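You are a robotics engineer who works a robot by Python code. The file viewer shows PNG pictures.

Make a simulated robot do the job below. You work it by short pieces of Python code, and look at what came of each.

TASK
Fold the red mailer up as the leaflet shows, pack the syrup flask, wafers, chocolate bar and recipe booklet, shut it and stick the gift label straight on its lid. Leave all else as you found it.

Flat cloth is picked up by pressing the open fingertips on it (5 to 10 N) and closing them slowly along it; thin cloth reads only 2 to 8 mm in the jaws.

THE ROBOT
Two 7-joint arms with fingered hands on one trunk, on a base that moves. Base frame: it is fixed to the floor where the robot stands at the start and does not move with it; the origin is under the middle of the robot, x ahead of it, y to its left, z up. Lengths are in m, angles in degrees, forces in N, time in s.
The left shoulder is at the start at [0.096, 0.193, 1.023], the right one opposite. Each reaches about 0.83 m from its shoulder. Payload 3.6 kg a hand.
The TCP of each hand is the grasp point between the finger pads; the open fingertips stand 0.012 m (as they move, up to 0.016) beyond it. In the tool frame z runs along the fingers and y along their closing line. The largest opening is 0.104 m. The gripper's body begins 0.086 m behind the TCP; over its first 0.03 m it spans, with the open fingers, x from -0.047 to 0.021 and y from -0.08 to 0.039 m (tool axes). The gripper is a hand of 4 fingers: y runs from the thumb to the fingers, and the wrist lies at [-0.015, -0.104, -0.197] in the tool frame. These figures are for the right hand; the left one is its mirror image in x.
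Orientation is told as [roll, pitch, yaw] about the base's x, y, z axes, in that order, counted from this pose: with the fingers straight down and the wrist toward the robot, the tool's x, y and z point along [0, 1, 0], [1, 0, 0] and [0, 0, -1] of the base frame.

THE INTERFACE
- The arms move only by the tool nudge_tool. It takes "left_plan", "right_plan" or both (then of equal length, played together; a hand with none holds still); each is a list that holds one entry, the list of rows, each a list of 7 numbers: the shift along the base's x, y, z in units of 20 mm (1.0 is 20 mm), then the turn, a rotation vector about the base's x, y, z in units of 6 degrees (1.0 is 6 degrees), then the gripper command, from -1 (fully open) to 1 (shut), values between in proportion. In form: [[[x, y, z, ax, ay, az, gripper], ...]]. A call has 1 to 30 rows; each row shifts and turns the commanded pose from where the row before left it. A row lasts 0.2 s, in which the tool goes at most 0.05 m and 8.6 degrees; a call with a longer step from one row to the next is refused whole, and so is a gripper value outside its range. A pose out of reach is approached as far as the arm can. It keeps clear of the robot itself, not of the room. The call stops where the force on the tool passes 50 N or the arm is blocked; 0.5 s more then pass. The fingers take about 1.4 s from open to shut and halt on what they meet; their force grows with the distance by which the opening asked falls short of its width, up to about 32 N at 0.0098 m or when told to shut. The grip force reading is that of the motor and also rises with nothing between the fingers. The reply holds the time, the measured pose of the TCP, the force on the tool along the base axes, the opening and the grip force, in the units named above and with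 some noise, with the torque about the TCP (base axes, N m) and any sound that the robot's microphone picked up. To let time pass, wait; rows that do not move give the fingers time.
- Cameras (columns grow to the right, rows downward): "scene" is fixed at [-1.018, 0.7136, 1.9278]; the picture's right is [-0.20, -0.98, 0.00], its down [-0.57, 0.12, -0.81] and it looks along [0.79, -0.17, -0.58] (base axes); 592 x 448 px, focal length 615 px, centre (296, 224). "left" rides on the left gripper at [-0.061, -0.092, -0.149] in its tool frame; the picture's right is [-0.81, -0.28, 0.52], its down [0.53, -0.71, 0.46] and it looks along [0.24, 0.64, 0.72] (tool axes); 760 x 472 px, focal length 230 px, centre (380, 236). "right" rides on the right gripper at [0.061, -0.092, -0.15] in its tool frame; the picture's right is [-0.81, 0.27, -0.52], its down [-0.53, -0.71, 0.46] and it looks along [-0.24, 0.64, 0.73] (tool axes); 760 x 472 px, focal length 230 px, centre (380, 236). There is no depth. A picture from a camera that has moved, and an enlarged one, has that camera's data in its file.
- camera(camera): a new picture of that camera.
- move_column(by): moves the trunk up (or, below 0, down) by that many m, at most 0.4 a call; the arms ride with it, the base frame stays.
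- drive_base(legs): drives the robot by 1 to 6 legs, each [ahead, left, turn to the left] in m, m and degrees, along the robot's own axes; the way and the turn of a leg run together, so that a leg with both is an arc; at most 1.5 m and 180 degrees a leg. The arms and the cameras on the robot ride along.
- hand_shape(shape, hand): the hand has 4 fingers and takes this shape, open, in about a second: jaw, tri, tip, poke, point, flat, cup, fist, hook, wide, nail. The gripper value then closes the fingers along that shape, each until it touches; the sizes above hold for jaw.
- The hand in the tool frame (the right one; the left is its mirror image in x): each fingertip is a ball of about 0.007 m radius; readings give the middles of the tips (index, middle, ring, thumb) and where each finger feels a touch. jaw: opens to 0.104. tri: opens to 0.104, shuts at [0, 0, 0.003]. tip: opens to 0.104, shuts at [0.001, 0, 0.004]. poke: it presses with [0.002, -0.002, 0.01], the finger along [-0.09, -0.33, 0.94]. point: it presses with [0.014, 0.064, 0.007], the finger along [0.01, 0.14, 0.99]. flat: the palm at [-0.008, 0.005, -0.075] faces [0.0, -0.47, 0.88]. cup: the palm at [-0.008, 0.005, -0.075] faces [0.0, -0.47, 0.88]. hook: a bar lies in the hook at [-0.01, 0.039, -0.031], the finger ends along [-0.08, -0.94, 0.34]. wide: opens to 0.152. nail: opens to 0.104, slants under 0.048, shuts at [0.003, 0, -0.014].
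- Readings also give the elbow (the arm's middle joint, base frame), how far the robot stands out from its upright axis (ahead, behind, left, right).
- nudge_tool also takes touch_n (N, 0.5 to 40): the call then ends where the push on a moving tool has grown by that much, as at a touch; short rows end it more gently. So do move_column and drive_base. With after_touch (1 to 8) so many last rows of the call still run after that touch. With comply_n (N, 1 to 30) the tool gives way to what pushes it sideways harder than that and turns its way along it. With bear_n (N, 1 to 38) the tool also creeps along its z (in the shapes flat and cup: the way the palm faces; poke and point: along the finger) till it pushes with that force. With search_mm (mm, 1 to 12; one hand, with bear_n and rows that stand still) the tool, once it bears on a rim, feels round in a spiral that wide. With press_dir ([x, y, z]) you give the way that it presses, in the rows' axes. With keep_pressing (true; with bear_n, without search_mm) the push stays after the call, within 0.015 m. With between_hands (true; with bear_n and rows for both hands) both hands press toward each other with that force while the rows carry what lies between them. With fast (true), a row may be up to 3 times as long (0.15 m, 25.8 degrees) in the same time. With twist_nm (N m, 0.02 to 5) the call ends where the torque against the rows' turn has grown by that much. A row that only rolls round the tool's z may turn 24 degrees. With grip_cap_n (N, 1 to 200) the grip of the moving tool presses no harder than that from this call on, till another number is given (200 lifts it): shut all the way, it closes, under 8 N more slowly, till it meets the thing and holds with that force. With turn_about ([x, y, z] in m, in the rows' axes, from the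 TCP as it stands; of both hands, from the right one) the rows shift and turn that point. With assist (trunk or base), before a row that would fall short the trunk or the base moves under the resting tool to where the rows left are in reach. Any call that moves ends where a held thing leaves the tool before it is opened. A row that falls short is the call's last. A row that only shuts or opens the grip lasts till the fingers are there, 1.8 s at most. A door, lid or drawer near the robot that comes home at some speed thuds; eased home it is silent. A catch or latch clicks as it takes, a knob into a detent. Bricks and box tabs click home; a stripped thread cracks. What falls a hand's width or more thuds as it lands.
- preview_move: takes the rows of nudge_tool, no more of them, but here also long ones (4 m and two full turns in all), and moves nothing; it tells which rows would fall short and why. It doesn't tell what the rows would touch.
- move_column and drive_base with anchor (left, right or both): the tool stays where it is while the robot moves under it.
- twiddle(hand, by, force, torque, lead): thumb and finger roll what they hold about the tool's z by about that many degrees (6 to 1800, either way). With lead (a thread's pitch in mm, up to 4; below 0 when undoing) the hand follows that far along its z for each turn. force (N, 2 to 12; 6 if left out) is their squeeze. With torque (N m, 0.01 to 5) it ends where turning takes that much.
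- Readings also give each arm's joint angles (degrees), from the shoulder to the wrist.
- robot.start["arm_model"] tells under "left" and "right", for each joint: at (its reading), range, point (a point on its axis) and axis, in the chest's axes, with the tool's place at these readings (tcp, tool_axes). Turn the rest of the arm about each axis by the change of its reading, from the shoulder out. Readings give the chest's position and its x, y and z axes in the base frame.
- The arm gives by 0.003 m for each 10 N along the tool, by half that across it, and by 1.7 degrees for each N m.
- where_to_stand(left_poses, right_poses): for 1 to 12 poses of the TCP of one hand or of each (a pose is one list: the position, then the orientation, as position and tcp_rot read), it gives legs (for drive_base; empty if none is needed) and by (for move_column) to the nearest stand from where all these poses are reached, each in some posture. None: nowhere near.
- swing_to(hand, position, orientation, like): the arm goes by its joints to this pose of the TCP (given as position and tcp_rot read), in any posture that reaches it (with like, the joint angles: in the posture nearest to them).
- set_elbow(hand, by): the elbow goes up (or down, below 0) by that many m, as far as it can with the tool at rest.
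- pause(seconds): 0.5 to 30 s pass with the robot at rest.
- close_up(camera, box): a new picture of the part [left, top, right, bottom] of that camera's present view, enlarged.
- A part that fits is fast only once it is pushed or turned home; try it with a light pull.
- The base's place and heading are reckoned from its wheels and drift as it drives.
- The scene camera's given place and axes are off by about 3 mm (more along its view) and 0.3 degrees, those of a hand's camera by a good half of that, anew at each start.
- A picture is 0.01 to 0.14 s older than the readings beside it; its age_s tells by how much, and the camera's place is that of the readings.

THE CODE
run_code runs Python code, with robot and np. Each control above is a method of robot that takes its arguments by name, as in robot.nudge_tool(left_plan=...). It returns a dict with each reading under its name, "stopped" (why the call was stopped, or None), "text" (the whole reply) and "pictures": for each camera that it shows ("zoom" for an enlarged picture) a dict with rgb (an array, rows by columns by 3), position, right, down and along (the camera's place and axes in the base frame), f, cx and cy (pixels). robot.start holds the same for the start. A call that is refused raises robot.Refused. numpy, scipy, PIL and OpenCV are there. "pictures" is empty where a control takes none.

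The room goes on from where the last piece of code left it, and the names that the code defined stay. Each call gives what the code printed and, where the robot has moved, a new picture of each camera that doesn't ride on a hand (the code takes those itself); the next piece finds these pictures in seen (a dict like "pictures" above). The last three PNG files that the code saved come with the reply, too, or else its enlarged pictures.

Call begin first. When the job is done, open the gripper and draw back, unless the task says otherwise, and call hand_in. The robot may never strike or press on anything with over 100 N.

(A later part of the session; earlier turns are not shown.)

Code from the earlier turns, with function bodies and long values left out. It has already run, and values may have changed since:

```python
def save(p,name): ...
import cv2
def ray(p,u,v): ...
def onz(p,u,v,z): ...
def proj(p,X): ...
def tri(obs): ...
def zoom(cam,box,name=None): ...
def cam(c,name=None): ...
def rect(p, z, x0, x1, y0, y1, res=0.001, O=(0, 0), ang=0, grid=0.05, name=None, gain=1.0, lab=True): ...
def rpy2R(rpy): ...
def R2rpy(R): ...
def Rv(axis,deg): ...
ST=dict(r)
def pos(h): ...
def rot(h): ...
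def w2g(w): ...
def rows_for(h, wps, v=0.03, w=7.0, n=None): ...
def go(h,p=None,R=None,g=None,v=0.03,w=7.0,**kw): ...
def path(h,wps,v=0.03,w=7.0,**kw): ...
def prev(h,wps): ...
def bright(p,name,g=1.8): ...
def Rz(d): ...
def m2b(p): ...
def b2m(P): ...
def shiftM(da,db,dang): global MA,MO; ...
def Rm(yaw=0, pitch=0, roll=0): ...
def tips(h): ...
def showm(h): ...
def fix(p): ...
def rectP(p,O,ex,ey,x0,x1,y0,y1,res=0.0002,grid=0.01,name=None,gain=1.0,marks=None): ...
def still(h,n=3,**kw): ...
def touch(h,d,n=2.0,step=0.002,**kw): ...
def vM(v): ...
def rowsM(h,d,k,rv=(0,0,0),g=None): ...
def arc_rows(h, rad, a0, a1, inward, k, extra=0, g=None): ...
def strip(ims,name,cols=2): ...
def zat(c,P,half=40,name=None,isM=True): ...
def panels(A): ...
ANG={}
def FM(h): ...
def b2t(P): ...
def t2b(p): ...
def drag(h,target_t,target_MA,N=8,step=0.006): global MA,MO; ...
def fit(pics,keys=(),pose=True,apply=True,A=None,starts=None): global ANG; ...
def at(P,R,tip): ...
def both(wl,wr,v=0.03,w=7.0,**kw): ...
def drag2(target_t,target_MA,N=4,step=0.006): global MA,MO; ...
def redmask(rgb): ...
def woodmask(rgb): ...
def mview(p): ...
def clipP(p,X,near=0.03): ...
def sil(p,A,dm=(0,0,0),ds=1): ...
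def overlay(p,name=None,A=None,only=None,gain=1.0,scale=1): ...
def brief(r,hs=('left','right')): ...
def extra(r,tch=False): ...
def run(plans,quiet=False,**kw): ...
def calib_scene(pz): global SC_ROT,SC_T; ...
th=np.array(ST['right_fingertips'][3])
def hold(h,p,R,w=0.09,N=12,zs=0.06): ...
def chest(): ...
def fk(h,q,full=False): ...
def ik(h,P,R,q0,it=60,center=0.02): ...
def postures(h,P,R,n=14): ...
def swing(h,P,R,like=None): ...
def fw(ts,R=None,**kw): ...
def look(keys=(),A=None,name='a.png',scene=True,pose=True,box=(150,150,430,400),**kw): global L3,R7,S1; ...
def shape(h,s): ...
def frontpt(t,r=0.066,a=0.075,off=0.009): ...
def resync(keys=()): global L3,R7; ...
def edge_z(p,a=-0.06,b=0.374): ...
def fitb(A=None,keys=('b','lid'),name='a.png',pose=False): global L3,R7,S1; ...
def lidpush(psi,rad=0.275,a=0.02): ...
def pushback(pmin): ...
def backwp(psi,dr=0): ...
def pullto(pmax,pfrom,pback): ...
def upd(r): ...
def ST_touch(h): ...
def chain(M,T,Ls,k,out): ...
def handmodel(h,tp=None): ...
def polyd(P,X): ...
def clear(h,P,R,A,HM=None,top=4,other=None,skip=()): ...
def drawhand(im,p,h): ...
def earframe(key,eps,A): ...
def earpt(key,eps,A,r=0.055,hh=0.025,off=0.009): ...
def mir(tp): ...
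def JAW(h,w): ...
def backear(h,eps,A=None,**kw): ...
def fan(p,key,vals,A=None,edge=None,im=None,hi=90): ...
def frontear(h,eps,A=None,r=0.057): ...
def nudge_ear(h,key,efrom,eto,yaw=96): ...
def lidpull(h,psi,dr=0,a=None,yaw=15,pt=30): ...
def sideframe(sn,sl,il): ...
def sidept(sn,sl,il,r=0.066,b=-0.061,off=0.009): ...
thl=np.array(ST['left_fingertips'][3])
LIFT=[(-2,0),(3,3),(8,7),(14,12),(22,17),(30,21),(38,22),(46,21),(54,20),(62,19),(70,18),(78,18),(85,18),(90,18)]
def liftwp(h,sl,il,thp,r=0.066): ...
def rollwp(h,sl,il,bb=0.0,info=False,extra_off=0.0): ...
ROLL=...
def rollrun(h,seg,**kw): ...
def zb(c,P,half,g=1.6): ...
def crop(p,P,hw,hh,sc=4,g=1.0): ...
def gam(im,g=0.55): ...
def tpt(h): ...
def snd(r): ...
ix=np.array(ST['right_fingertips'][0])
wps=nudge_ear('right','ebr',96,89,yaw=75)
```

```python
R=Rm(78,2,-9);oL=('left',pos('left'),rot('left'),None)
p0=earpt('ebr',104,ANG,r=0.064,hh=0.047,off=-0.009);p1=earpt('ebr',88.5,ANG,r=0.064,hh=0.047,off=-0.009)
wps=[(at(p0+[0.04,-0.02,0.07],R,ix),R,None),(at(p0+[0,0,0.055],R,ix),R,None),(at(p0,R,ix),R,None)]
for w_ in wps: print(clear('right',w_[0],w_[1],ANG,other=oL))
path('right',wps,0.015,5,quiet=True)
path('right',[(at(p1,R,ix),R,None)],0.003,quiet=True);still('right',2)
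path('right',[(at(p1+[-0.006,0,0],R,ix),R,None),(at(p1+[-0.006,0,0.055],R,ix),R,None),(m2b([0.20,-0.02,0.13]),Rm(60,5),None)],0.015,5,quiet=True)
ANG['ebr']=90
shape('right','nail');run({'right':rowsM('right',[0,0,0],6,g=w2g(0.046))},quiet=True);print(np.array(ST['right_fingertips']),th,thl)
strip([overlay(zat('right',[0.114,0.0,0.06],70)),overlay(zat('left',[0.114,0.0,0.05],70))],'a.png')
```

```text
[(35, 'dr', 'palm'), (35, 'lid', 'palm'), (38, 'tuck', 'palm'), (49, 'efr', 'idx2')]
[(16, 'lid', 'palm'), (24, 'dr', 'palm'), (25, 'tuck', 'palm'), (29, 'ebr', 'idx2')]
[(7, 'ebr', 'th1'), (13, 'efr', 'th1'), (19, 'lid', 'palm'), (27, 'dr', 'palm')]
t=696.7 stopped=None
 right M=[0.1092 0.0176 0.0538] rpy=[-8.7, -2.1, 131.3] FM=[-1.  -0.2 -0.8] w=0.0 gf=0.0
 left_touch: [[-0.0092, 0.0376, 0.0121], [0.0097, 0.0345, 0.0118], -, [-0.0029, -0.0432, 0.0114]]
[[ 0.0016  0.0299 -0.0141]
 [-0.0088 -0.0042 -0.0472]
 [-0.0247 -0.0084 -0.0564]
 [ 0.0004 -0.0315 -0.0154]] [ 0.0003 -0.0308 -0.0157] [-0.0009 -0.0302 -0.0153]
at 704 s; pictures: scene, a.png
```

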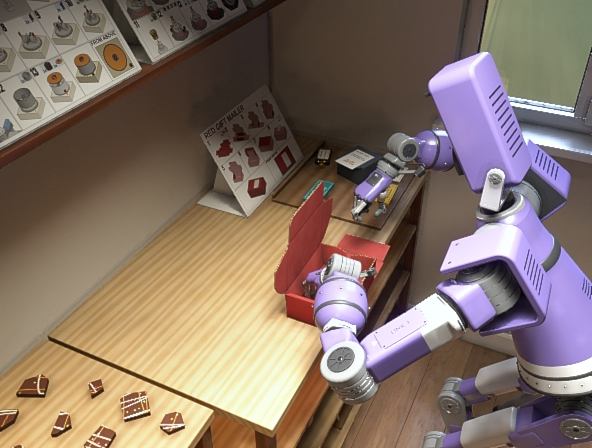

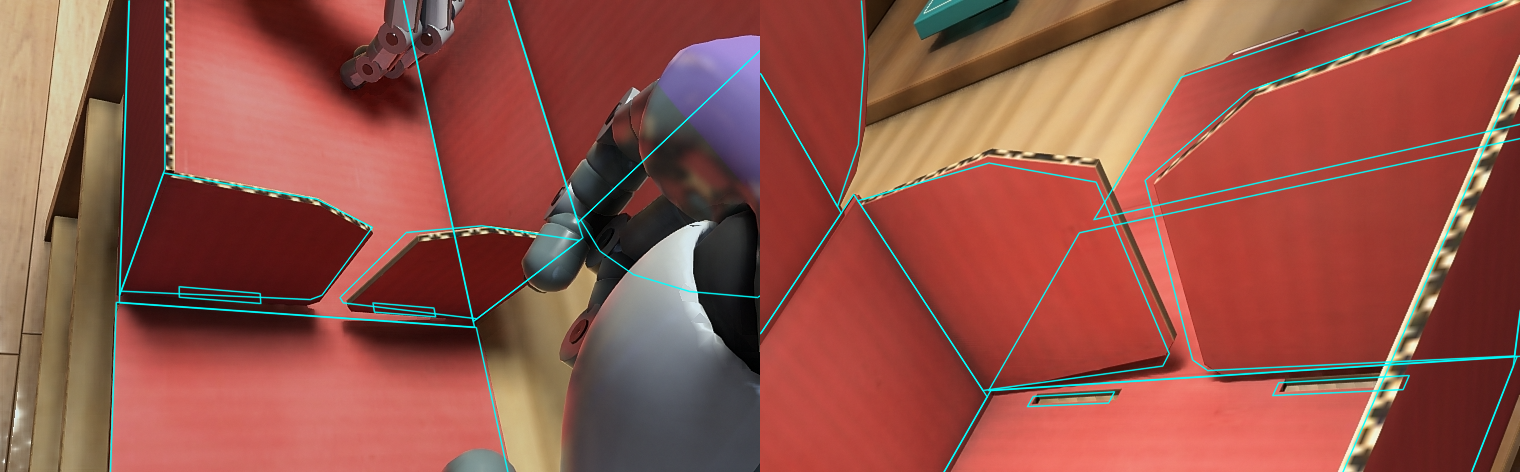

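```python
th=np.array(ST['right_fingertips'][3]);R=Rm(75,31)
HMr=handmodel('right')
def boardclr(h,P,R,HM=None):
    S,nm=HM or handmodel(h);X=np.array([b2t(P+R@s[:3]) for s in S]);Z=np.array([(P+R@s[:3])[2]-0.8 for s in S])
    dx=np.maximum(0.25-X[:,0],0);dy=np.maximum(0.35-X[:,1],0);dz=np.maximum(Z-0.008,0)
    d=np.sqrt(dx**2+dy**2+dz**2)-S[:,3];i=d.argmin();return round(d[i]*1000),nm[i]
pre=[(at([0.305,-0.064,0.05],R,th),R,None),(at([0.303,-0.064,-0.014],R,th),R,None),liftwp('right',-1.7,0,th)]
for w_ in pre: print(clear('right',w_[0],w_[1],ANG),boardclr('right',w_[0],w_[1]))
oL=('left',pos('left'),rot('left'),None)
for sl,il in LIFT:
    w_=liftwp('right',sl,il,th);print(sl,il,clear('right',w_[0],w_[1],{**ANG,'sr':sl,'ir':il},top=3,other=oL))
r=prev('right',[(m2b([0.27,-0.05,0.10]),Rm(70,20),None)]+pre+[liftwp('right',*x,th) for x in LIFT[1:]])
```

```text
[(45, 'table', 'th1'), (46, 'ir', 'th2'), (89, 'sr', 'idx2'), (120, 'efr', 'idx1')] (45, 'th1')
[(6, 'ir', 'idx2'), (9, 'table', 'th2'), (43, 'sr', 'idx1'), (116, 'base', 'idx1')] (22, 'thenar')
[(3, 'table', 'th2'), (5, 'ir', 'th2'), (17, 'sr', 'idx2'), (81, 'efr', 'idx1')] (36, 'thenar')
-2 0 [(0, 'ir', 'th2'), (3, 'table', 'th2'), (19, 'sr', 'idx2')]
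3 3 [(0, 'ir', 'th2'), (4, 'table', 'th2'), (26, 'sr', 'idx2')]
8 7 [(0, 'ir', 'th2'), (16, 'table', 'th2'), (35, 'sr', 'idx2')]
14 12 [(0, 'ir', 'th2'), (36, 'table', 'th1'), (45, 'sr', 'idx2')]
22 17 [(0, 'ir', 'th2'), (56, 'sr', 'idx2'), (60, 'table', 'th1')]
30 21 [(0, 'ir', 'th2'), (64, 'sr', 'th2'), (67, 'efr', 'idx1')]
38 22 [(0, 'ir', 'th2'), (64, 'sr', 'th2'), (68, 'efr', 'idx2')]
46 21 [(0, 'ir', 'th2'), (64, 'sr', 'th2'), (68, 'efr', 'idx2')]
54 20 [(0, 'ir', 'th2'), (64, 'sr', 'th2'), (71, 'efr', 'idx2')]
62 19 [(1, 'ir', 'th2'), (64, 'sr', 'th2'), (75, 'dr', 'palm')]
70 18 [(1, 'ir', 'th2'), (64, 'sr', 'th2'), (74, 'dr', 'palm')]
78 18 [(1, 'ir', 'th2'), (64, 'sr', 'th2'), (69, 'efr', 'th2')]
85 18 [(2, 'ir', 'th2'), (64, 'sr', 'th2'), (67, 'efr', 'th2')]
90 18 [(2, 'ir', 'th2'), (64, 'sr', 'th2'), (67, 'efr', 'th2')]
every row is in reach
right fingertips at the last pose, as now bent (base frame): [[0.169, 0.31, 0.967], [0.206, 0.29, 0.99], [0.221, 0.298, 0.998], [0.213, 0.271, 0.952]]
at 704 s; pictures: scene
```

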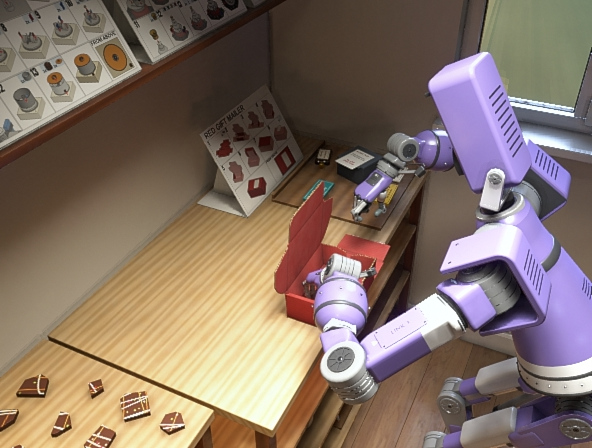

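```python
path('right',[(m2b([0.27,-0.05,0.10]),Rm(70,20),None),pre[0]],0.025,6,quiet=True)
path('right',[pre[1]],0.008,touch_n=3);still('right',2,quiet=True);showm('right')
z=zat('right',[0.28,-0.06,0.0],60)
im=overlay(z)
for n_,c_ in((0.346,(255,255,0)),):
    uv=proj(z,np.array([t2b([0.12,n_,0]),t2b([0.24,n_,0])]));cv2.line(im,tuple(np.round(uv[0]).astype(int)),tuple(np.round(uv[1]).astype(int)),c_,1)
strip([im,overlay(cam('right'))],'a.png')
```

```text
t=708.8 stopped=None
 right M=[ 0.2701 -0.0543 -0.0119] rpy=[0.0, -30.9, 128.0] FM=[-0.7 -0.5 -0.5] w=0.046 gf=0.0
 left_touch: [-, [0.0099, 0.0341, 0.0122], -, [-0.0031, -0.0435, 0.0108]]
right M pos [ 0.2698 -0.0541 -0.0116] tips
 [[ 0.2516 -0.0508  0.0159]
 [ 0.299  -0.0529  0.0267]
 [ 0.3112 -0.0398  0.0325]
 [ 0.3034 -0.0637 -0.0146]]
at 709 s; pictures: scene, a.png
```

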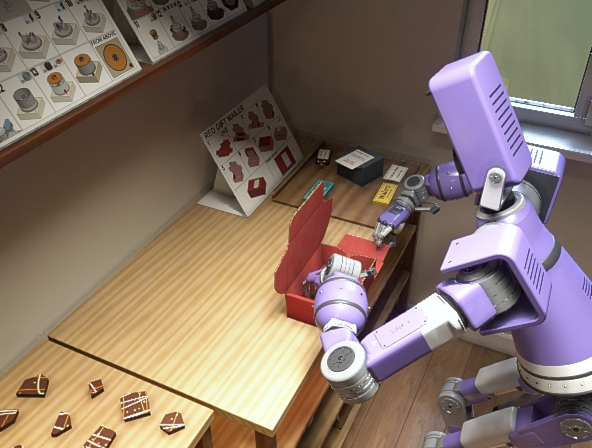

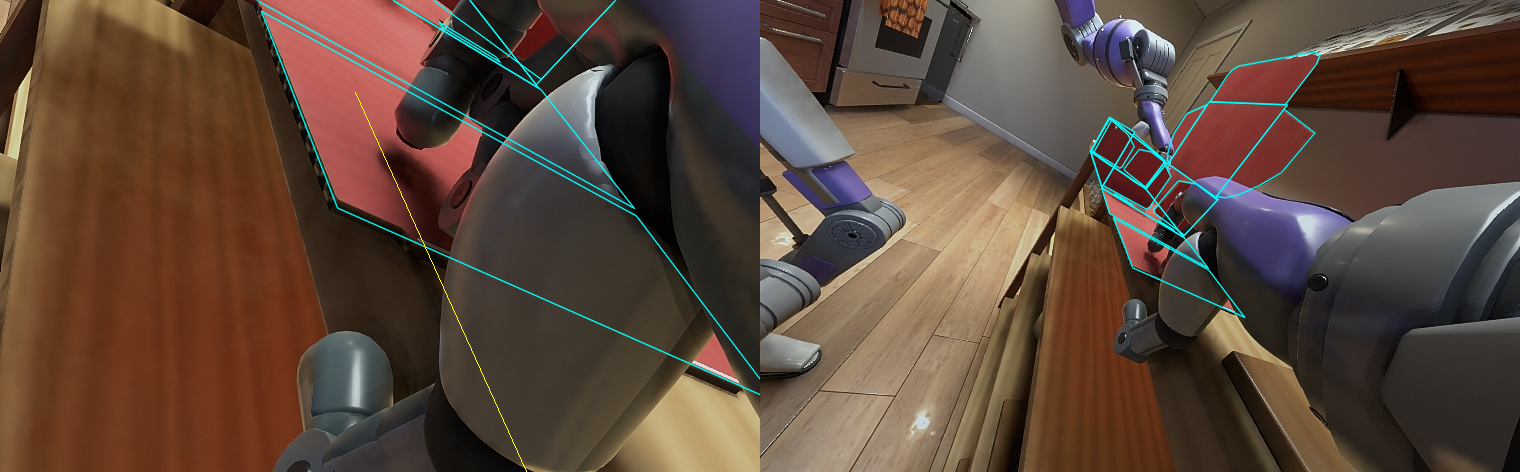

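```python
path('right',[pre[2]],0.005,touch_n=3)
r=path('right',[liftwp('right',*x,th) for x in LIFT[1:7]],0.008,4);r=still('right',2)
ANG['sr'],ANG['ir']=LIFT[6]
strip([overlay(cam('right')),overlay(cam('left')),overlay(zat('scene',[0.15,0,0.08],70))],'a.png')
```

```text
t=711.6 stopped=None
 right M=[ 0.233  -0.0484 -0.0091] rpy=[0.0, -30.9, 128.5] FM=[ 0.7 -1.2  0.3] w=0.046 gf=0.0
 left_touch: [-, [0.0088, 0.0347, 0.0111], -, [-0.0035, -0.0432, 0.0109]] | right_touch: [-, -, -, [-0.0049, -0.0302, -0.0141]]
t=715.9 stopped=None
 right M=[ 0.1892 -0.0426  0.1053] rpy=[-0.1, -24.7, 133.9] FM=[ 1.3  0.2 -0.5] w=0.0466 gf=0.1
 left_touch: [-, [0.0097, 0.0336, 0.012], -, [-0.0029, -0.043, 0.0112]] | right_touch: [-, -, -, [0.0024, -0.0248, -0.0156]]
t=716.4 stopped=None
 right M=[ 0.1893 -0.0425  0.1052] rpy=[-0.1, -24.7, 133.9] FM=[-0.1  0.  -0.9] w=0.0465 gf=0.1
 left_touch: [-, [0.0094, 0.034, 0.0112], -, [-0.0026, -0.0427, 0.0107]] | right_touch: [-, -, -, [0.0019, -0.0239, -0.0157]]
at 716 s; pictures: scene, a.png
```

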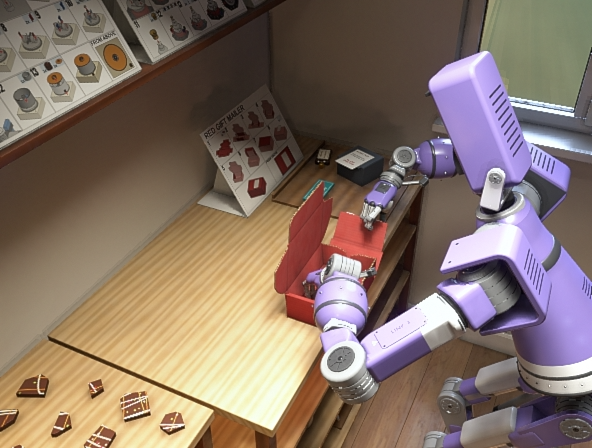

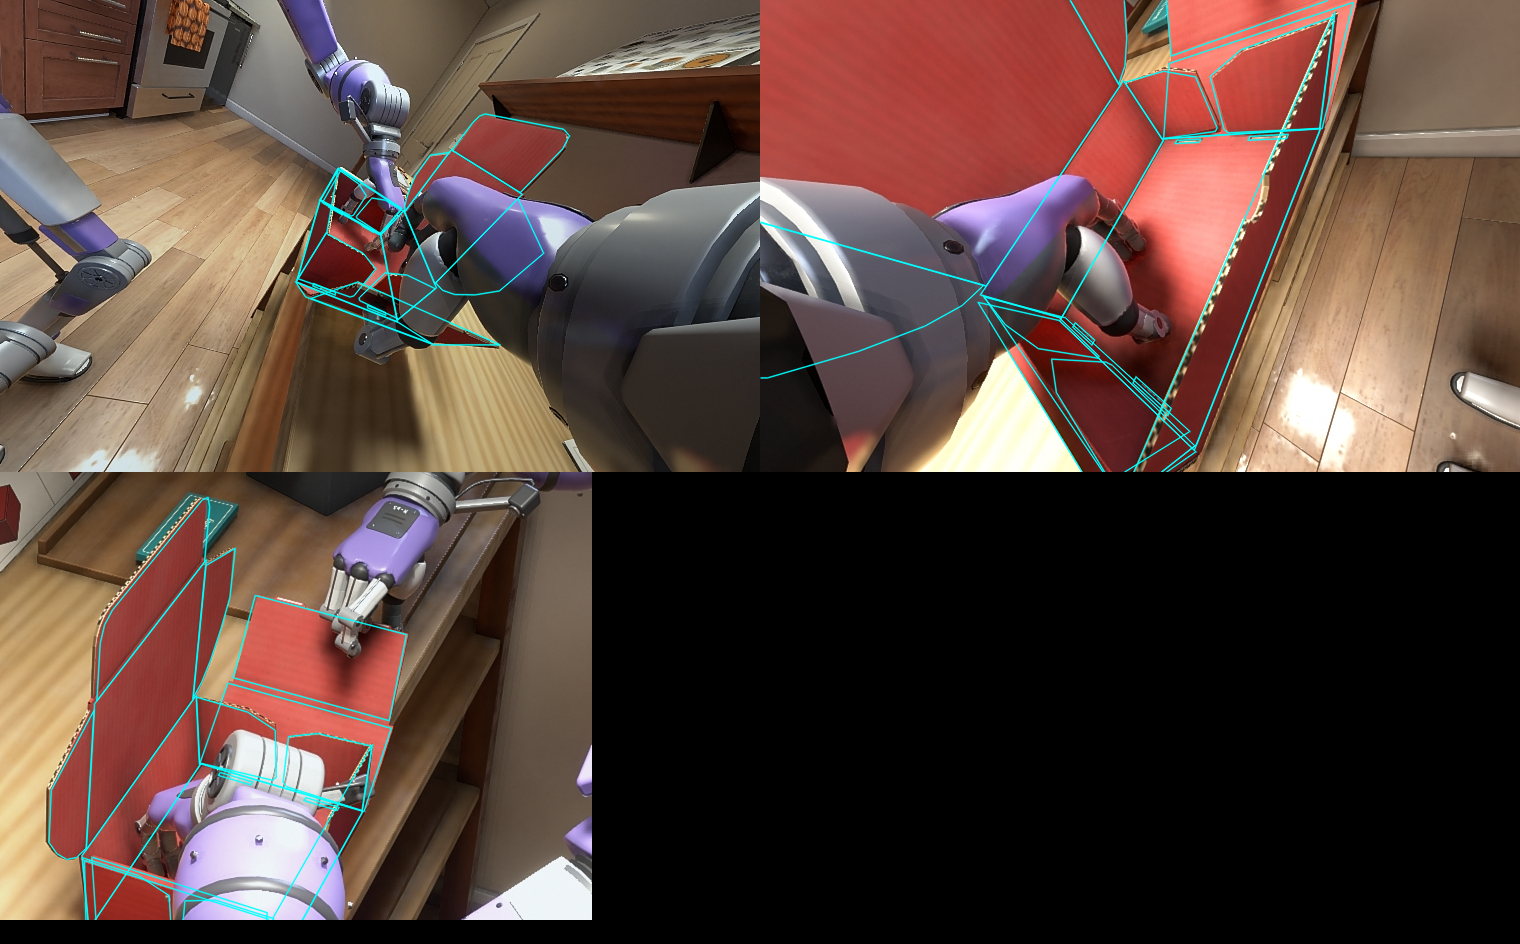

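```python
r=path('right',[liftwp('right',*x,th) for x in LIFT[7:]],0.008,4);r=still('right',2)
ANG['sr'],ANG['ir']=LIFT[-1]
i1=overlay(zat('scene',[0.12,0,0.08],70));i2=overlay(cam('left'))
back=[(82,16),(74,13),(66,10),(58,8),(52,6)]
r=path('right',[liftwp('right',*x,th) for x in back]+[liftwp('right',50,5,th,r=rr) for rr in(0.074,0.095,0.12)],0.008,4);r=still('right',2)
ANG['sr'],ANG['ir']=56,4
look(keys=('sr','ir'),pose=False,name='b.png')
strip([i1,i2,overlay(zat('scene',[0.12,0,0.08],70)),overlay(cam('right'))],'a.png')
```

```text
t=720.9 stopped=None
 right M=[ 0.0716 -0.0439  0.1452] rpy=[0.1, -14.9, 138.1] FM=[ 0.9 -0.5  0.3] w=0.0466 gf=0.0
 left_touch: [-, [0.0089, 0.034, 0.0124], -, [-0.0036, -0.0436, 0.0107]] | right_touch: [-, -, -, [-0.0023, -0.0259, -0.0058]]
t=721.8 stopped=None
 right M=[ 0.0718 -0.0439  0.1449] rpy=[0.1, -14.9, 138.1] FM=[ 0.6  0.1 -0.5] w=0.0458 gf=0.1
 left_touch: [-, [0.0092, 0.0345, 0.0112], -, [-0.003, -0.043, 0.0107]] | right_touch: [-, -, -, [-0.0024, -0.0248, -0.0058]]
t=727.2 stopped=None
 right M=[ 0.2131 -0.042   0.1573] rpy=[0.1, -22.3, 136.1] FM=[-0.   0.2  0.5] w=0.0464 gf=0.1
 left_touch: [-, [0.0089, 0.0335, 0.0124], -, [-0.0032, -0.043, 0.0119]]
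t=727.7 stopped=None
 right M=[ 0.2131 -0.0419  0.1572] rpy=[0.1, -22.3, 136.0] FM=[-0.8  1.7 -0.4] w=0.0464 gf=0.0
 left_touch: [-, [0.0091, 0.0341, 0.0125], -, [-0.0028, -0.0432, 0.0114]]
fit [0 0 0] {'sr': np.float64(50.8), 'ir': np.float64(16.8)} -0.848
T [-0.0974  0.3932 -0.    ] 0.1
at 728 s; pictures: scene, b.png, a.png
```

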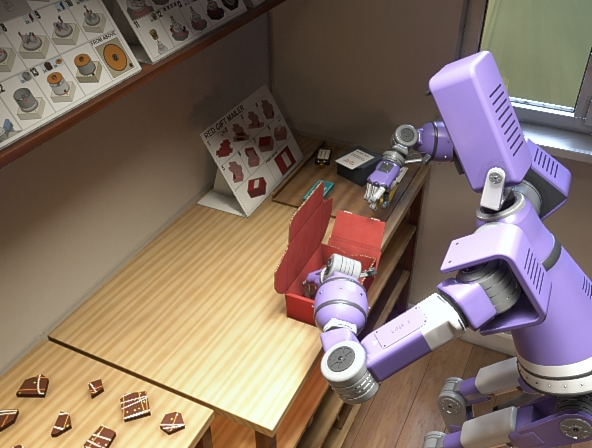

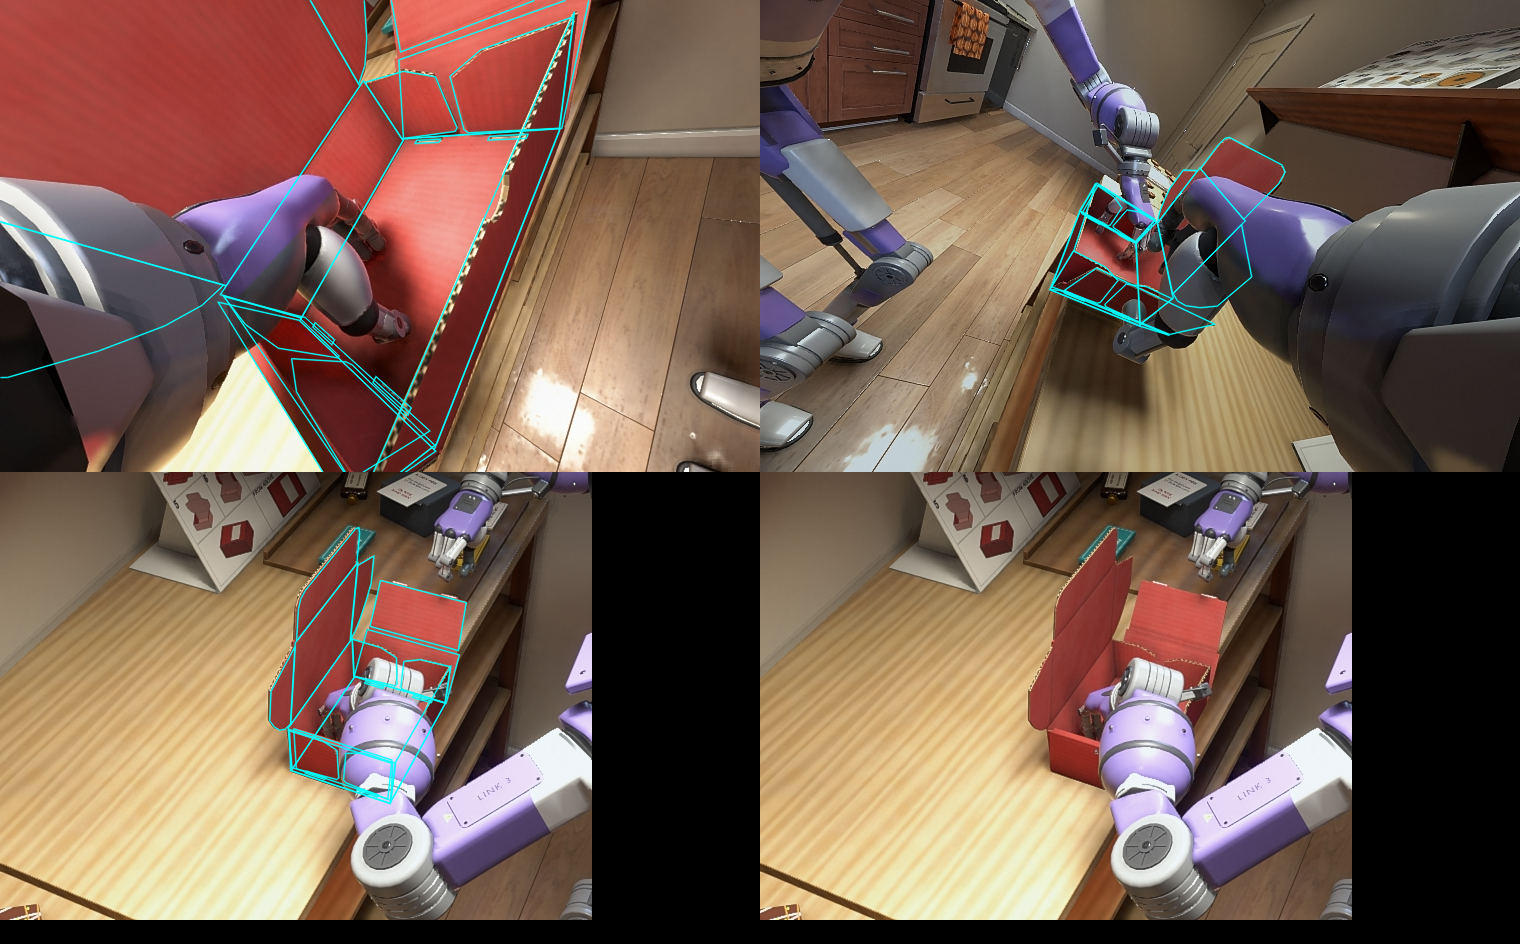

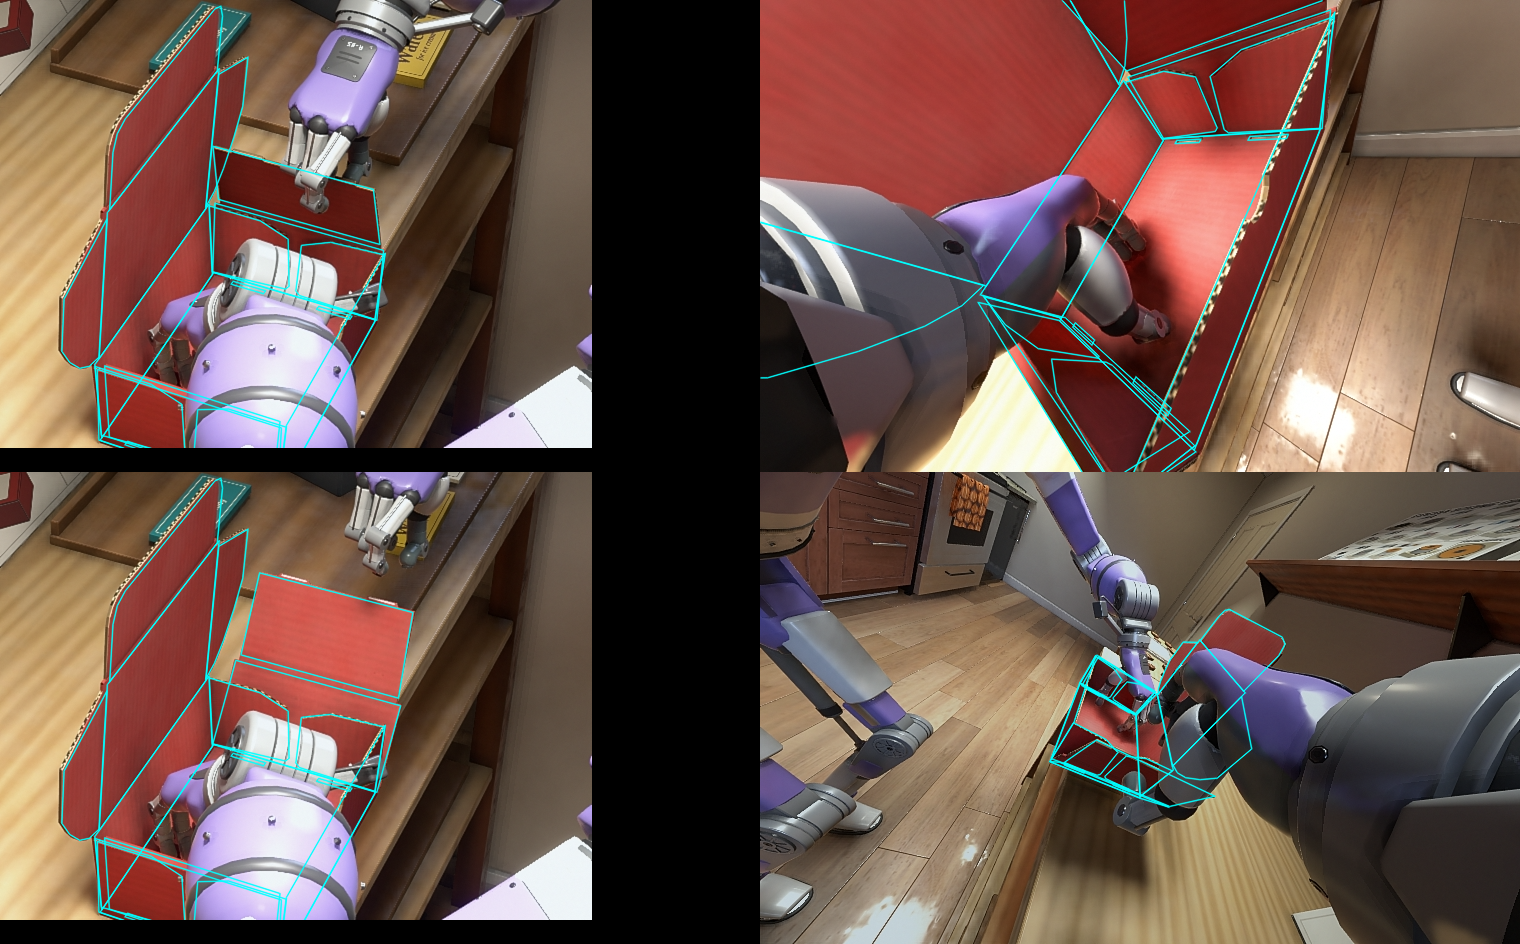

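```python
run({'right':rowsM('right',[0.05,0.02,0.01],3)},quiet=True)
shape('right','jaw');run({'right':rowsM('right',[0,0,0],5,g=w2g(0.066))},quiet=True)
ANG['sr'],ANG['ir']=52,12
for x in ROLL: rollwp('right',*x,info=True)
w0=rollwp('right',50,2);n0=vM(sideframe('r',50,2)[2])
pre=[(w0[0]+vM([0.05,0,0.03]),w0[1],w0[2]),(w0[0]+vM([0.03,0,0.0]),w0[1],w0[2]),w0]
for w_ in pre: print(b2m(w_[0]).round(3),clear('right',w_[0],w_[1],ANG),boardclr('right',w_[0],w_[1]))
showm('right')
r=prev('right',pre+[rollwp('right',*x) for x in ROLL])
```

```text
50 2 w 0.066 [ 0.259 -0.011  0.084] [(0, 'ir', 'mid1'), (53, 'table', 'th2'), (60, 'sr', 'mid2'), (73, 'dr', 'ring1'), (105, 'ebr', 'mid2')]
58 5 w 0.066 [ 0.239 -0.011  0.102] [(0, 'ir', 'mid1'), (58, 'dr', 'ring1'), (59, 'sr', 'mid2'), (71, 'table', 'th2'), (92, 'efr', 'idx2')]
66 10 w 0.066 [ 0.214 -0.011  0.117] [(0, 'ir', 'mid1'), (50, 'dr', 'ring1'), (58, 'sr', 'mid2'), (79, 'efr', 'idx2'), (81, 'ebr', 'ring2')]
74 13 w 0.066 [ 0.19  -0.011  0.126] [(1, 'ir', 'mid2'), (47, 'dr', 'ring0'), (58, 'sr', 'mid2'), (68, 'lid', 'ring1'), (70, 'efr', 'idx2')]
82 15 w 0.066 [ 0.168 -0.011  0.13 ] [(0, 'ir', 'mid2'), (44, 'dr', 'palm'), (56, 'lid', 'ring1'), (58, 'sr', 'idx2'), (65, 'efr', 'idx2')]
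90 16 w 0.066 [ 0.147 -0.011  0.13 ] [(1, 'ir', 'mid2'), (42, 'dr', 'palm'), (50, 'lid', 'ring1'), (58, 'sr', 'idx2'), (61, 'tuck', 'ring0')]
91 28 w 0.066 [ 0.132 -0.011  0.128] [(1, 'ir', 'mid2'), (41, 'dr', 'palm'), (48, 'lid', 'ring0'), (49, 'sr', 'th2'), (52, 'tuck', 'palm')]
91 40 w 0.066 [ 0.121 -0.011  0.123] [(0, 'ir', 'mid2'), (38, 'sr', 'th2'), (40, 'dr', 'palm'), (44, 'lid', 'palm'), (46, 'efr', 'th2')]
91 52 w 0.066 [ 0.111 -0.011  0.116] [(1, 'ir', 'mid2'), (27, 'sr', 'th2'), (35, 'efr', 'th2'), (39, 'dr', 'palm'), (40, 'ebr', 'th2')]
91 64 w 0.066 [ 0.103 -0.011  0.107] [(0, 'ir', 'mid2'), (17, 'sr', 'th2'), (25, 'efr', 'th2'), (31, 'ebr', 'th2'), (38, 'dr', 'palm')]
91 76 w 0.066 [ 0.097 -0.011  0.097] [(1, 'ir', 'mid2'), (10, 'sr', 'th2'), (17, 'efr', 'th2'), (23, 'ebr', 'th2'), (38, 'dr', 'palm')]
91 88 w 0.066 [ 0.094 -0.011  0.087] [(1, 'ir', 'mid2'), (8, 'sr', 'th2'), (11, 'efr', 'th2'), (18, 'ebr', 'th2'), (37, 'dr', 'wrist')]
91 100 w 0.066 [ 0.093 -0.011  0.076] [(0, 'ir', 'idx2'), (7, 'sr', 'th2'), (10, 'efr', 'th2'), (17, 'ebr', 'th2'), (35, 'dr', 'wrist')]
91 112 w 0.060 [ 0.092 -0.011  0.067] [(0, 'ir', 'idx2'), (3, 'sr', 'th2'), (7, 'efr', 'th2'), (14, 'ebr', 'th2'), (33, 'dr', 'wrist')]
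91 124 w 0.055 [ 0.094 -0.011  0.057] [(0, 'ir', 'idx2'), (3, 'sr', 'th2'), (7, 'efr', 'th2'), (14, 'ebr', 'th2'), (32, 'dr', 'wrist')]
91 136 w 0.049 [ 0.097 -0.011  0.047] [(0, 'ir', 'idx2'), (3, 'sr', 'th2'), (7, 'efr', 'th2'), (13, 'ebr', 'th2'), (31, 'dr', 'wrist')]
91 148 w 0.041 [ 0.101 -0.011  0.039] [(0, 'ir', 'idx2'), (3, 'sr', 'th2'), (7, 'efr', 'th2'), (13, 'ebr', 'th2'), (26, 'base', 'mid2')]
91 160 w 0.030 [ 0.106 -0.011  0.034] [(0, 'ir', 'idx2'), (3, 'sr', 'th2'), (6, 'efr', 'th2'), (13, 'ebr', 'th2'), (19, 'base', 'mid2')]
91 170 w 0.021 [ 0.11  -0.011  0.03 ] [(0, 'ir', 'idx2'), (3, 'sr', 'th2'), (6, 'efr', 'th2'), (12, 'ebr', 'th2'), (16, 'base', 'mid2')]
91 178 w 0.013 [ 0.114 -0.011  0.029] [(0, 'ir', 'idx2'), (3, 'sr', 'th2'), (4, 'efr', 'idx2'), (6, 'ebr', 'ring2'), (14, 'base', 'mid2')]
[ 0.309 -0.011  0.114] [(61, 'ir', 'idx2'), (83, 'table', 'th2'), (107, 'dr', 'ring1'), (119, 'sr', 'mid2')] (75, 'th2')
[ 0.289 -0.011  0.084] [(46, 'ir', 'ring1'), (53, 'table', 'th2'), (87, 'sr', 'mid2'), (94, 'dr', 'ring1')] (51, 'th2')
[ 0.259 -0.011  0.084] [(19, 'ir', 'ring1'), (53, 'table', 'th2'), (60, 'sr', 'mid2'), (73, 'dr', 'ring1')] (68, 'th2')
right M pos [ 0.2634 -0.0237  0.1666] tips
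 [[ 0.2237 -0.0255  0.1784]
 [ 0.226  -0.0085  0.1777]
 [ 0.2296  0.0071  0.1827]
 [ 0.2997 -0.0283  0.1486]]
every row is in reach
right fingertips at the last pose, as now bent (base frame): [[0.206, 0.316, 0.825], [0.216, 0.329, 0.825], [0.225, 0.343, 0.829], [0.275, 0.272, 0.826]]
at 732 s; pictures: scene
```

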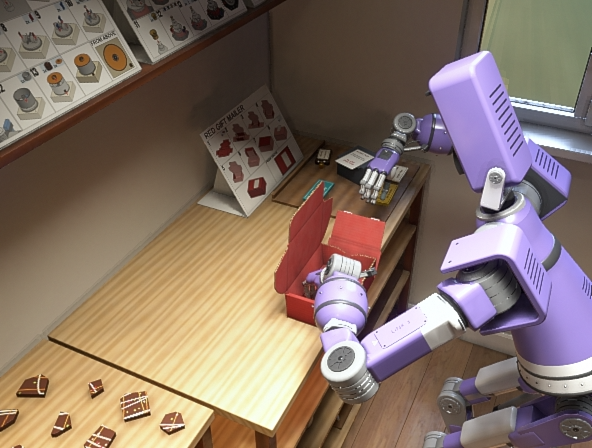

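```python
path('right',pre,0.015,5,quiet=True)
r=rollrun('right',ROLL[1:7]);i1=overlay(zat('scene',[0.1,0,0.08],60))
r=rollrun('right',ROLL[7:12]);
strip([i1,overlay(zat('scene',[0.1,0,0.08],60)),overlay(cam('left')),overlay(cam('right'))],'a.png')
```

```text
t=740.1 stopped=None
 right M=[ 0.1317 -0.0089  0.1291] rpy=[-0.2, -26.4, 143.4] FM=[ 2.1 -0.   0.6] w=0.0658 gf=0.1
 left_touch: [-, [0.0088, 0.0337, 0.0123], -, [-0.0036, -0.043, 0.0116]] | right_touch: [[0.0101, 0.0427, 0.0103], -, -, -]
t=743.2 stopped=None
 right M=[ 0.0969 -0.0114  0.0867] rpy=[0.0, -16.1, 143.2] FM=[ 0.6 -0.6  2.4] w=0.0662 gf=0.0
 left_touch: [-, [0.0091, 0.0349, 0.0121], -, [-0.0021, -0.0424, 0.0108]] | right_touch: [-, [-0.0104, 0.04, 0.0128], -, -]
at 743 s; pictures: scene, a.png
```

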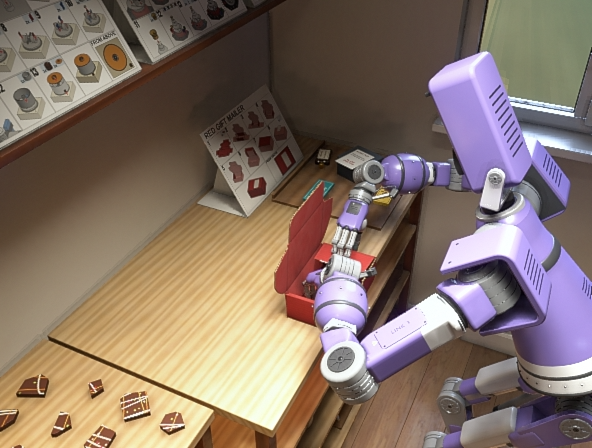

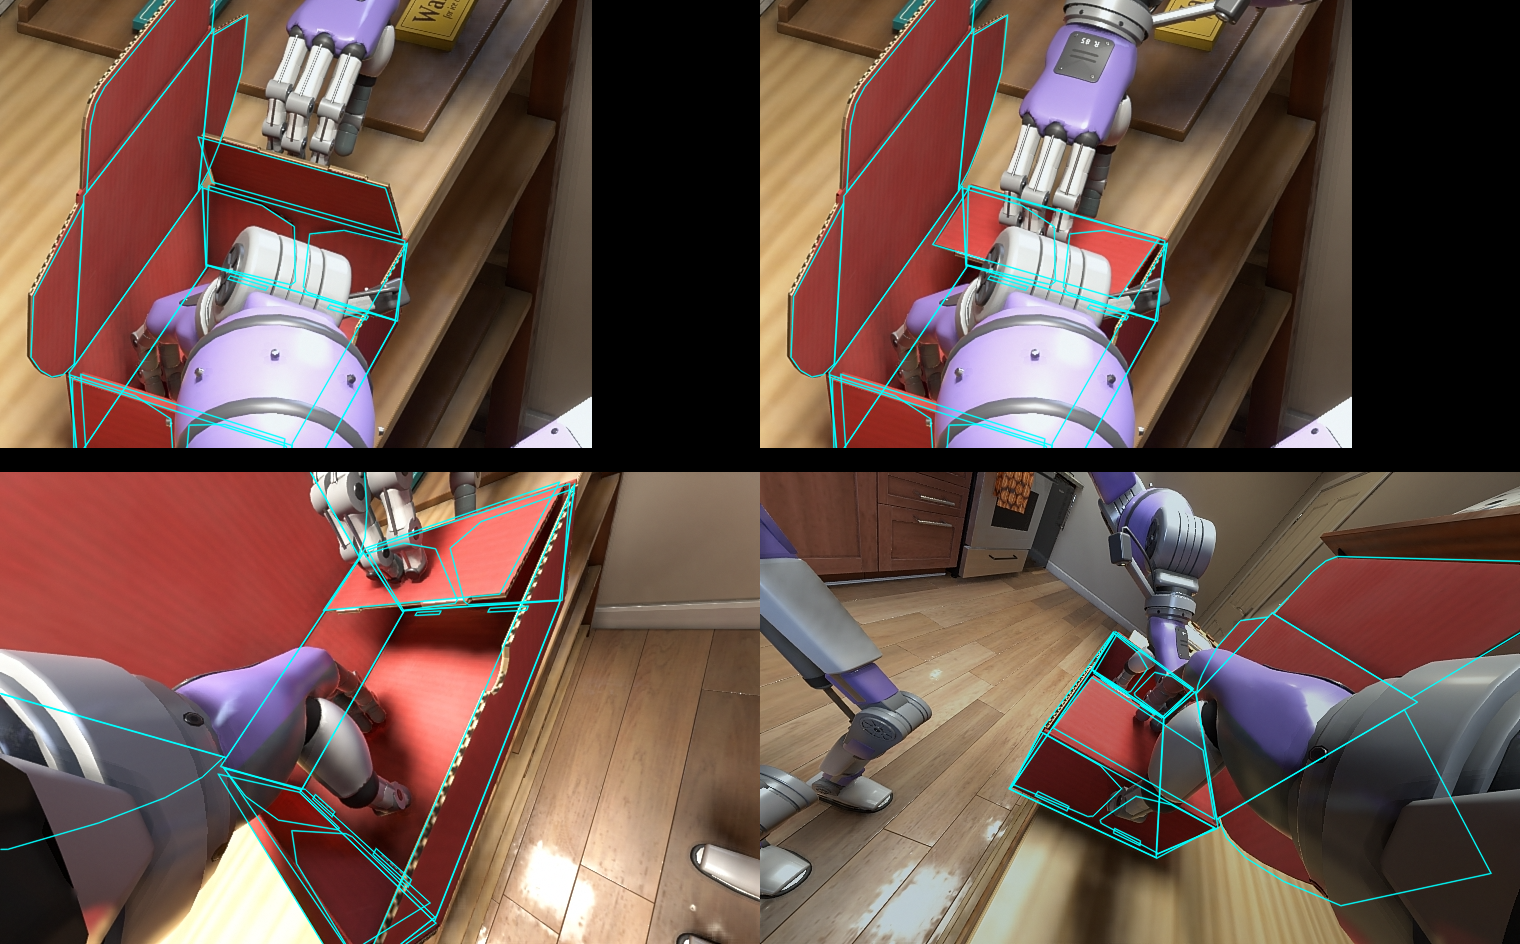

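```python
r=rollrun('right',ROLL[12:17]);print(snd(r))
i1=overlay(cam('left'))
r=rollrun('right',ROLL[17:]);print(snd(r))
r=run({'right':rowsM('right',[0.002,0,0],3,g=w2g(0.002))+rowsM('right',[0,0,0],6,g=w2g(0.002))},grip_cap_n=10);print(snd(r),tpt('right'))
z1=zat('left',[0.111,-0.04,0.003],26);z2=zat('left',[0.111,0.04,0.003],26);z3=zat('right',[0.114,-0.072,0.08],25)
strip([gam(z1['rgb']),gam(z2['rgb']),z3,cam('left')],'a.png')
```

```text
t=746.3 stopped=None
 right M=[ 0.0999 -0.0096  0.0392] rpy=[0.3, -1.7, 143.3] FM=[0.7 0.1 2.7] w=0.0374 gf=2.1
 left_touch: [-, [0.0092, 0.0336, 0.0121], -, [-0.0032, -0.0433, 0.0113]] | right_touch: [[0.0054, 0.0197, 0.007], -, -, [0.0005, -0.0174, 0.003]]
[]
t=748.3 stopped=None
 right M=[ 0.1107 -0.0119  0.0342] rpy=[-0.3, -0.9, 143.4] FM=[-1.8  0.6 12. ] w=0.0244 gf=27.3
 left_touch: [-, [0.0093, 0.0348, 0.0118], -, [-0.0024, -0.0419, 0.0123]] | right_touch: [[0.006, 0.014, 0.0037], [-0.0103, 0.0141, 0.0039], [-0.0274, 0.0137, 0.001], [-0.0007, -0.0076, 0.0006]]
[]
t=750.4 stopped=None
 right M=[ 0.1112 -0.0119  0.0337] rpy=[-0.4, -1.0, 143.3] FM=[-6.2  1.3 11.9] w=0.0241 gf=10.2
 left_touch: [-, [0.009, 0.0348, 0.0116], -, [-0.0026, -0.0419, 0.0121]] | right_touch: [[0.0068, 0.014, 0.0053], [-0.011, 0.0146, 0.0037], [-0.0271, 0.0137, 0.0004], [-0.0002, -0.0078, 0.0023]]
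[] [array([ 0.0971, -0.0187,  0.0286]), array([ 0.0966, -0.0009,  0.0303]), array([0.0975, 0.0152, 0.0337]), array([ 0.119 , -0.0117,  0.0313])]
at 750 s; pictures: scene, a.png
```

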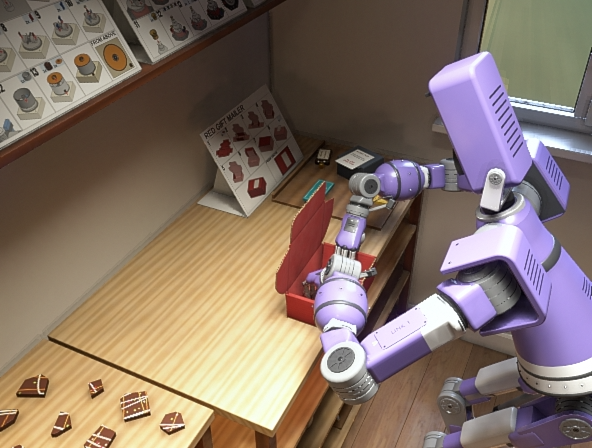

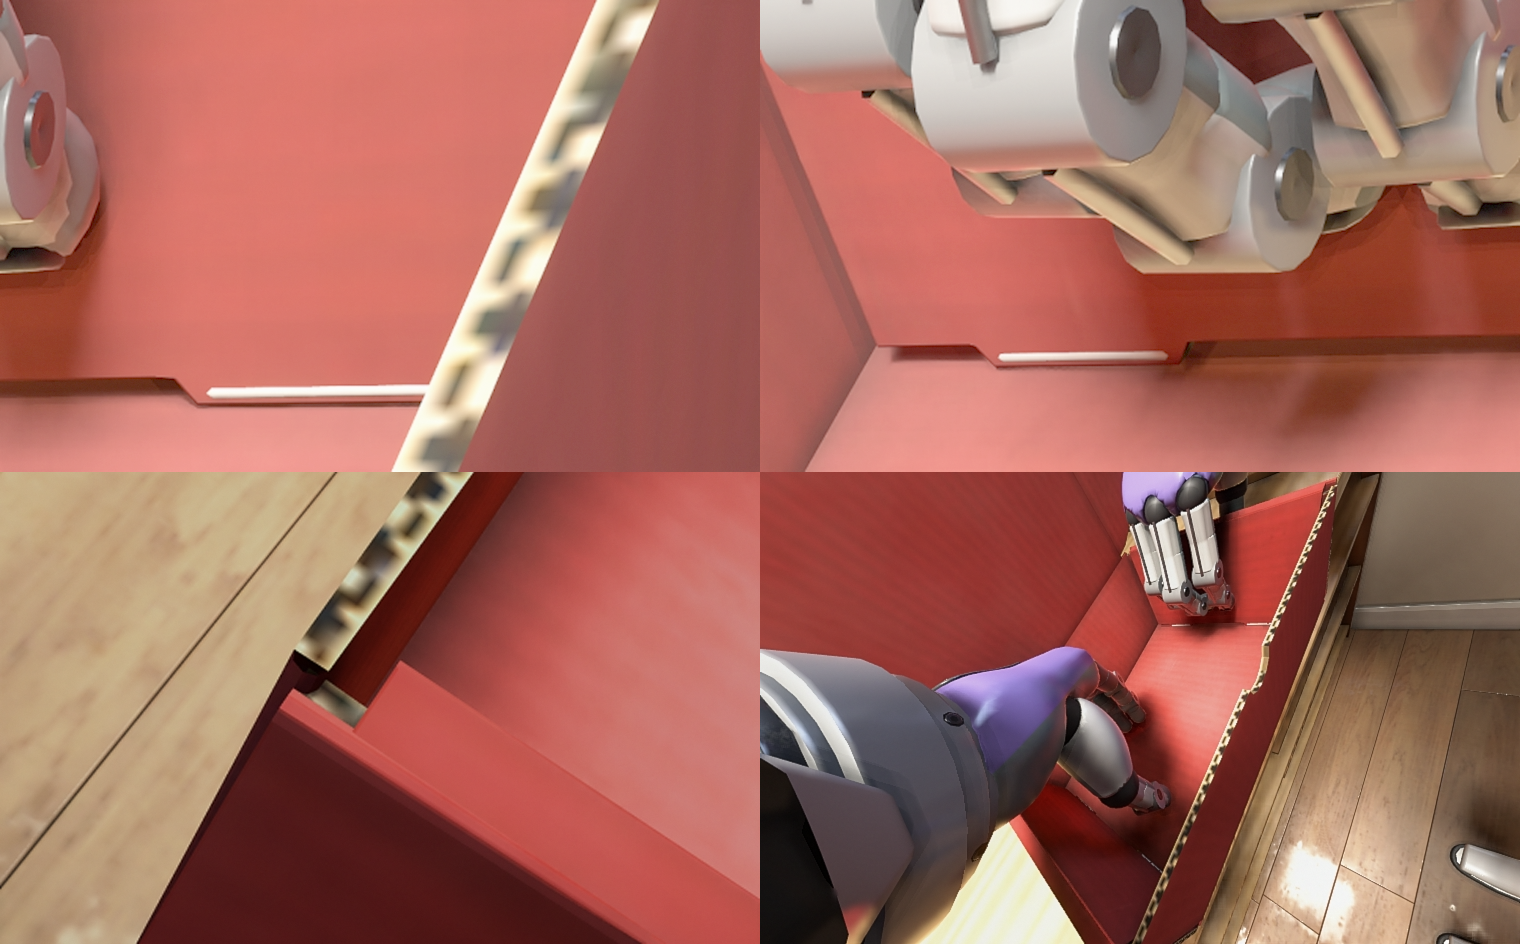

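```python
r=run({'right':rowsM('right',[-0.001,0,0.0045],4)+rowsM('right',[0,0,0],2)});print(snd(r))
r=run({'right':rowsM('right',[0.002,0,0.001],4,g=1.0)+rowsM('right',[0,0,0],6,g=1.0)},grip_cap_n=200);print(snd(r),tpt('right'),FM('left'))
z1=zat('left',[0.111,-0.04,0.003],26);z2=zat('left',[0.111,0.04,0.003],26);z3=zat('right',[0.114,-0.072,0.08],25)
strip([gam(z1['rgb']),gam(z2['rgb']),z3,cam('left')],'a.png')
```

```text
t=751.7 stopped=None
 right M=[ 0.1112 -0.011   0.0357] rpy=[0.0, -0.8, 143.3] FM=[-6.7  1.1  3.8] w=0.0235 gf=10.2
 left_touch: [-, [0.0091, 0.0344, 0.0122], -, [-0.0034, -0.0417, 0.0119]] | right_touch: [[0.0057, 0.0144, 0.0051], [-0.0102, 0.0143, 0.0039], [-0.0282, 0.0137, -0.0001], [-0.0004, -0.0077, 0.0022]]
[]
t=754.2 stopped=None
 right M=[ 0.1168 -0.0141  0.0335] rpy=[0.0, -0.4, 143.5] FM=[-1.9 -3.7  1.2] w=0.0111 gf=31.6
 left_touch: [-, [0.0094, 0.0349, 0.0108], -, [-0.0033, -0.0433, 0.0113]] | right_touch: [[0.0041, 0.0067, 0.0029], [-0.0101, 0.007, 0.002], [-0.0281, 0.0054, -0.0017], [0.0015, -0.0031, 0.001]]
[] [array([ 0.1101, -0.0182,  0.0306]), array([ 0.1098, -0.004 ,  0.0315]), array([0.1114, 0.014 , 0.0352]), array([ 0.1199, -0.0156,  0.0325])] [-0.1794  0.2405 16.3   ]
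at 754 s; pictures: scene, a.png
```

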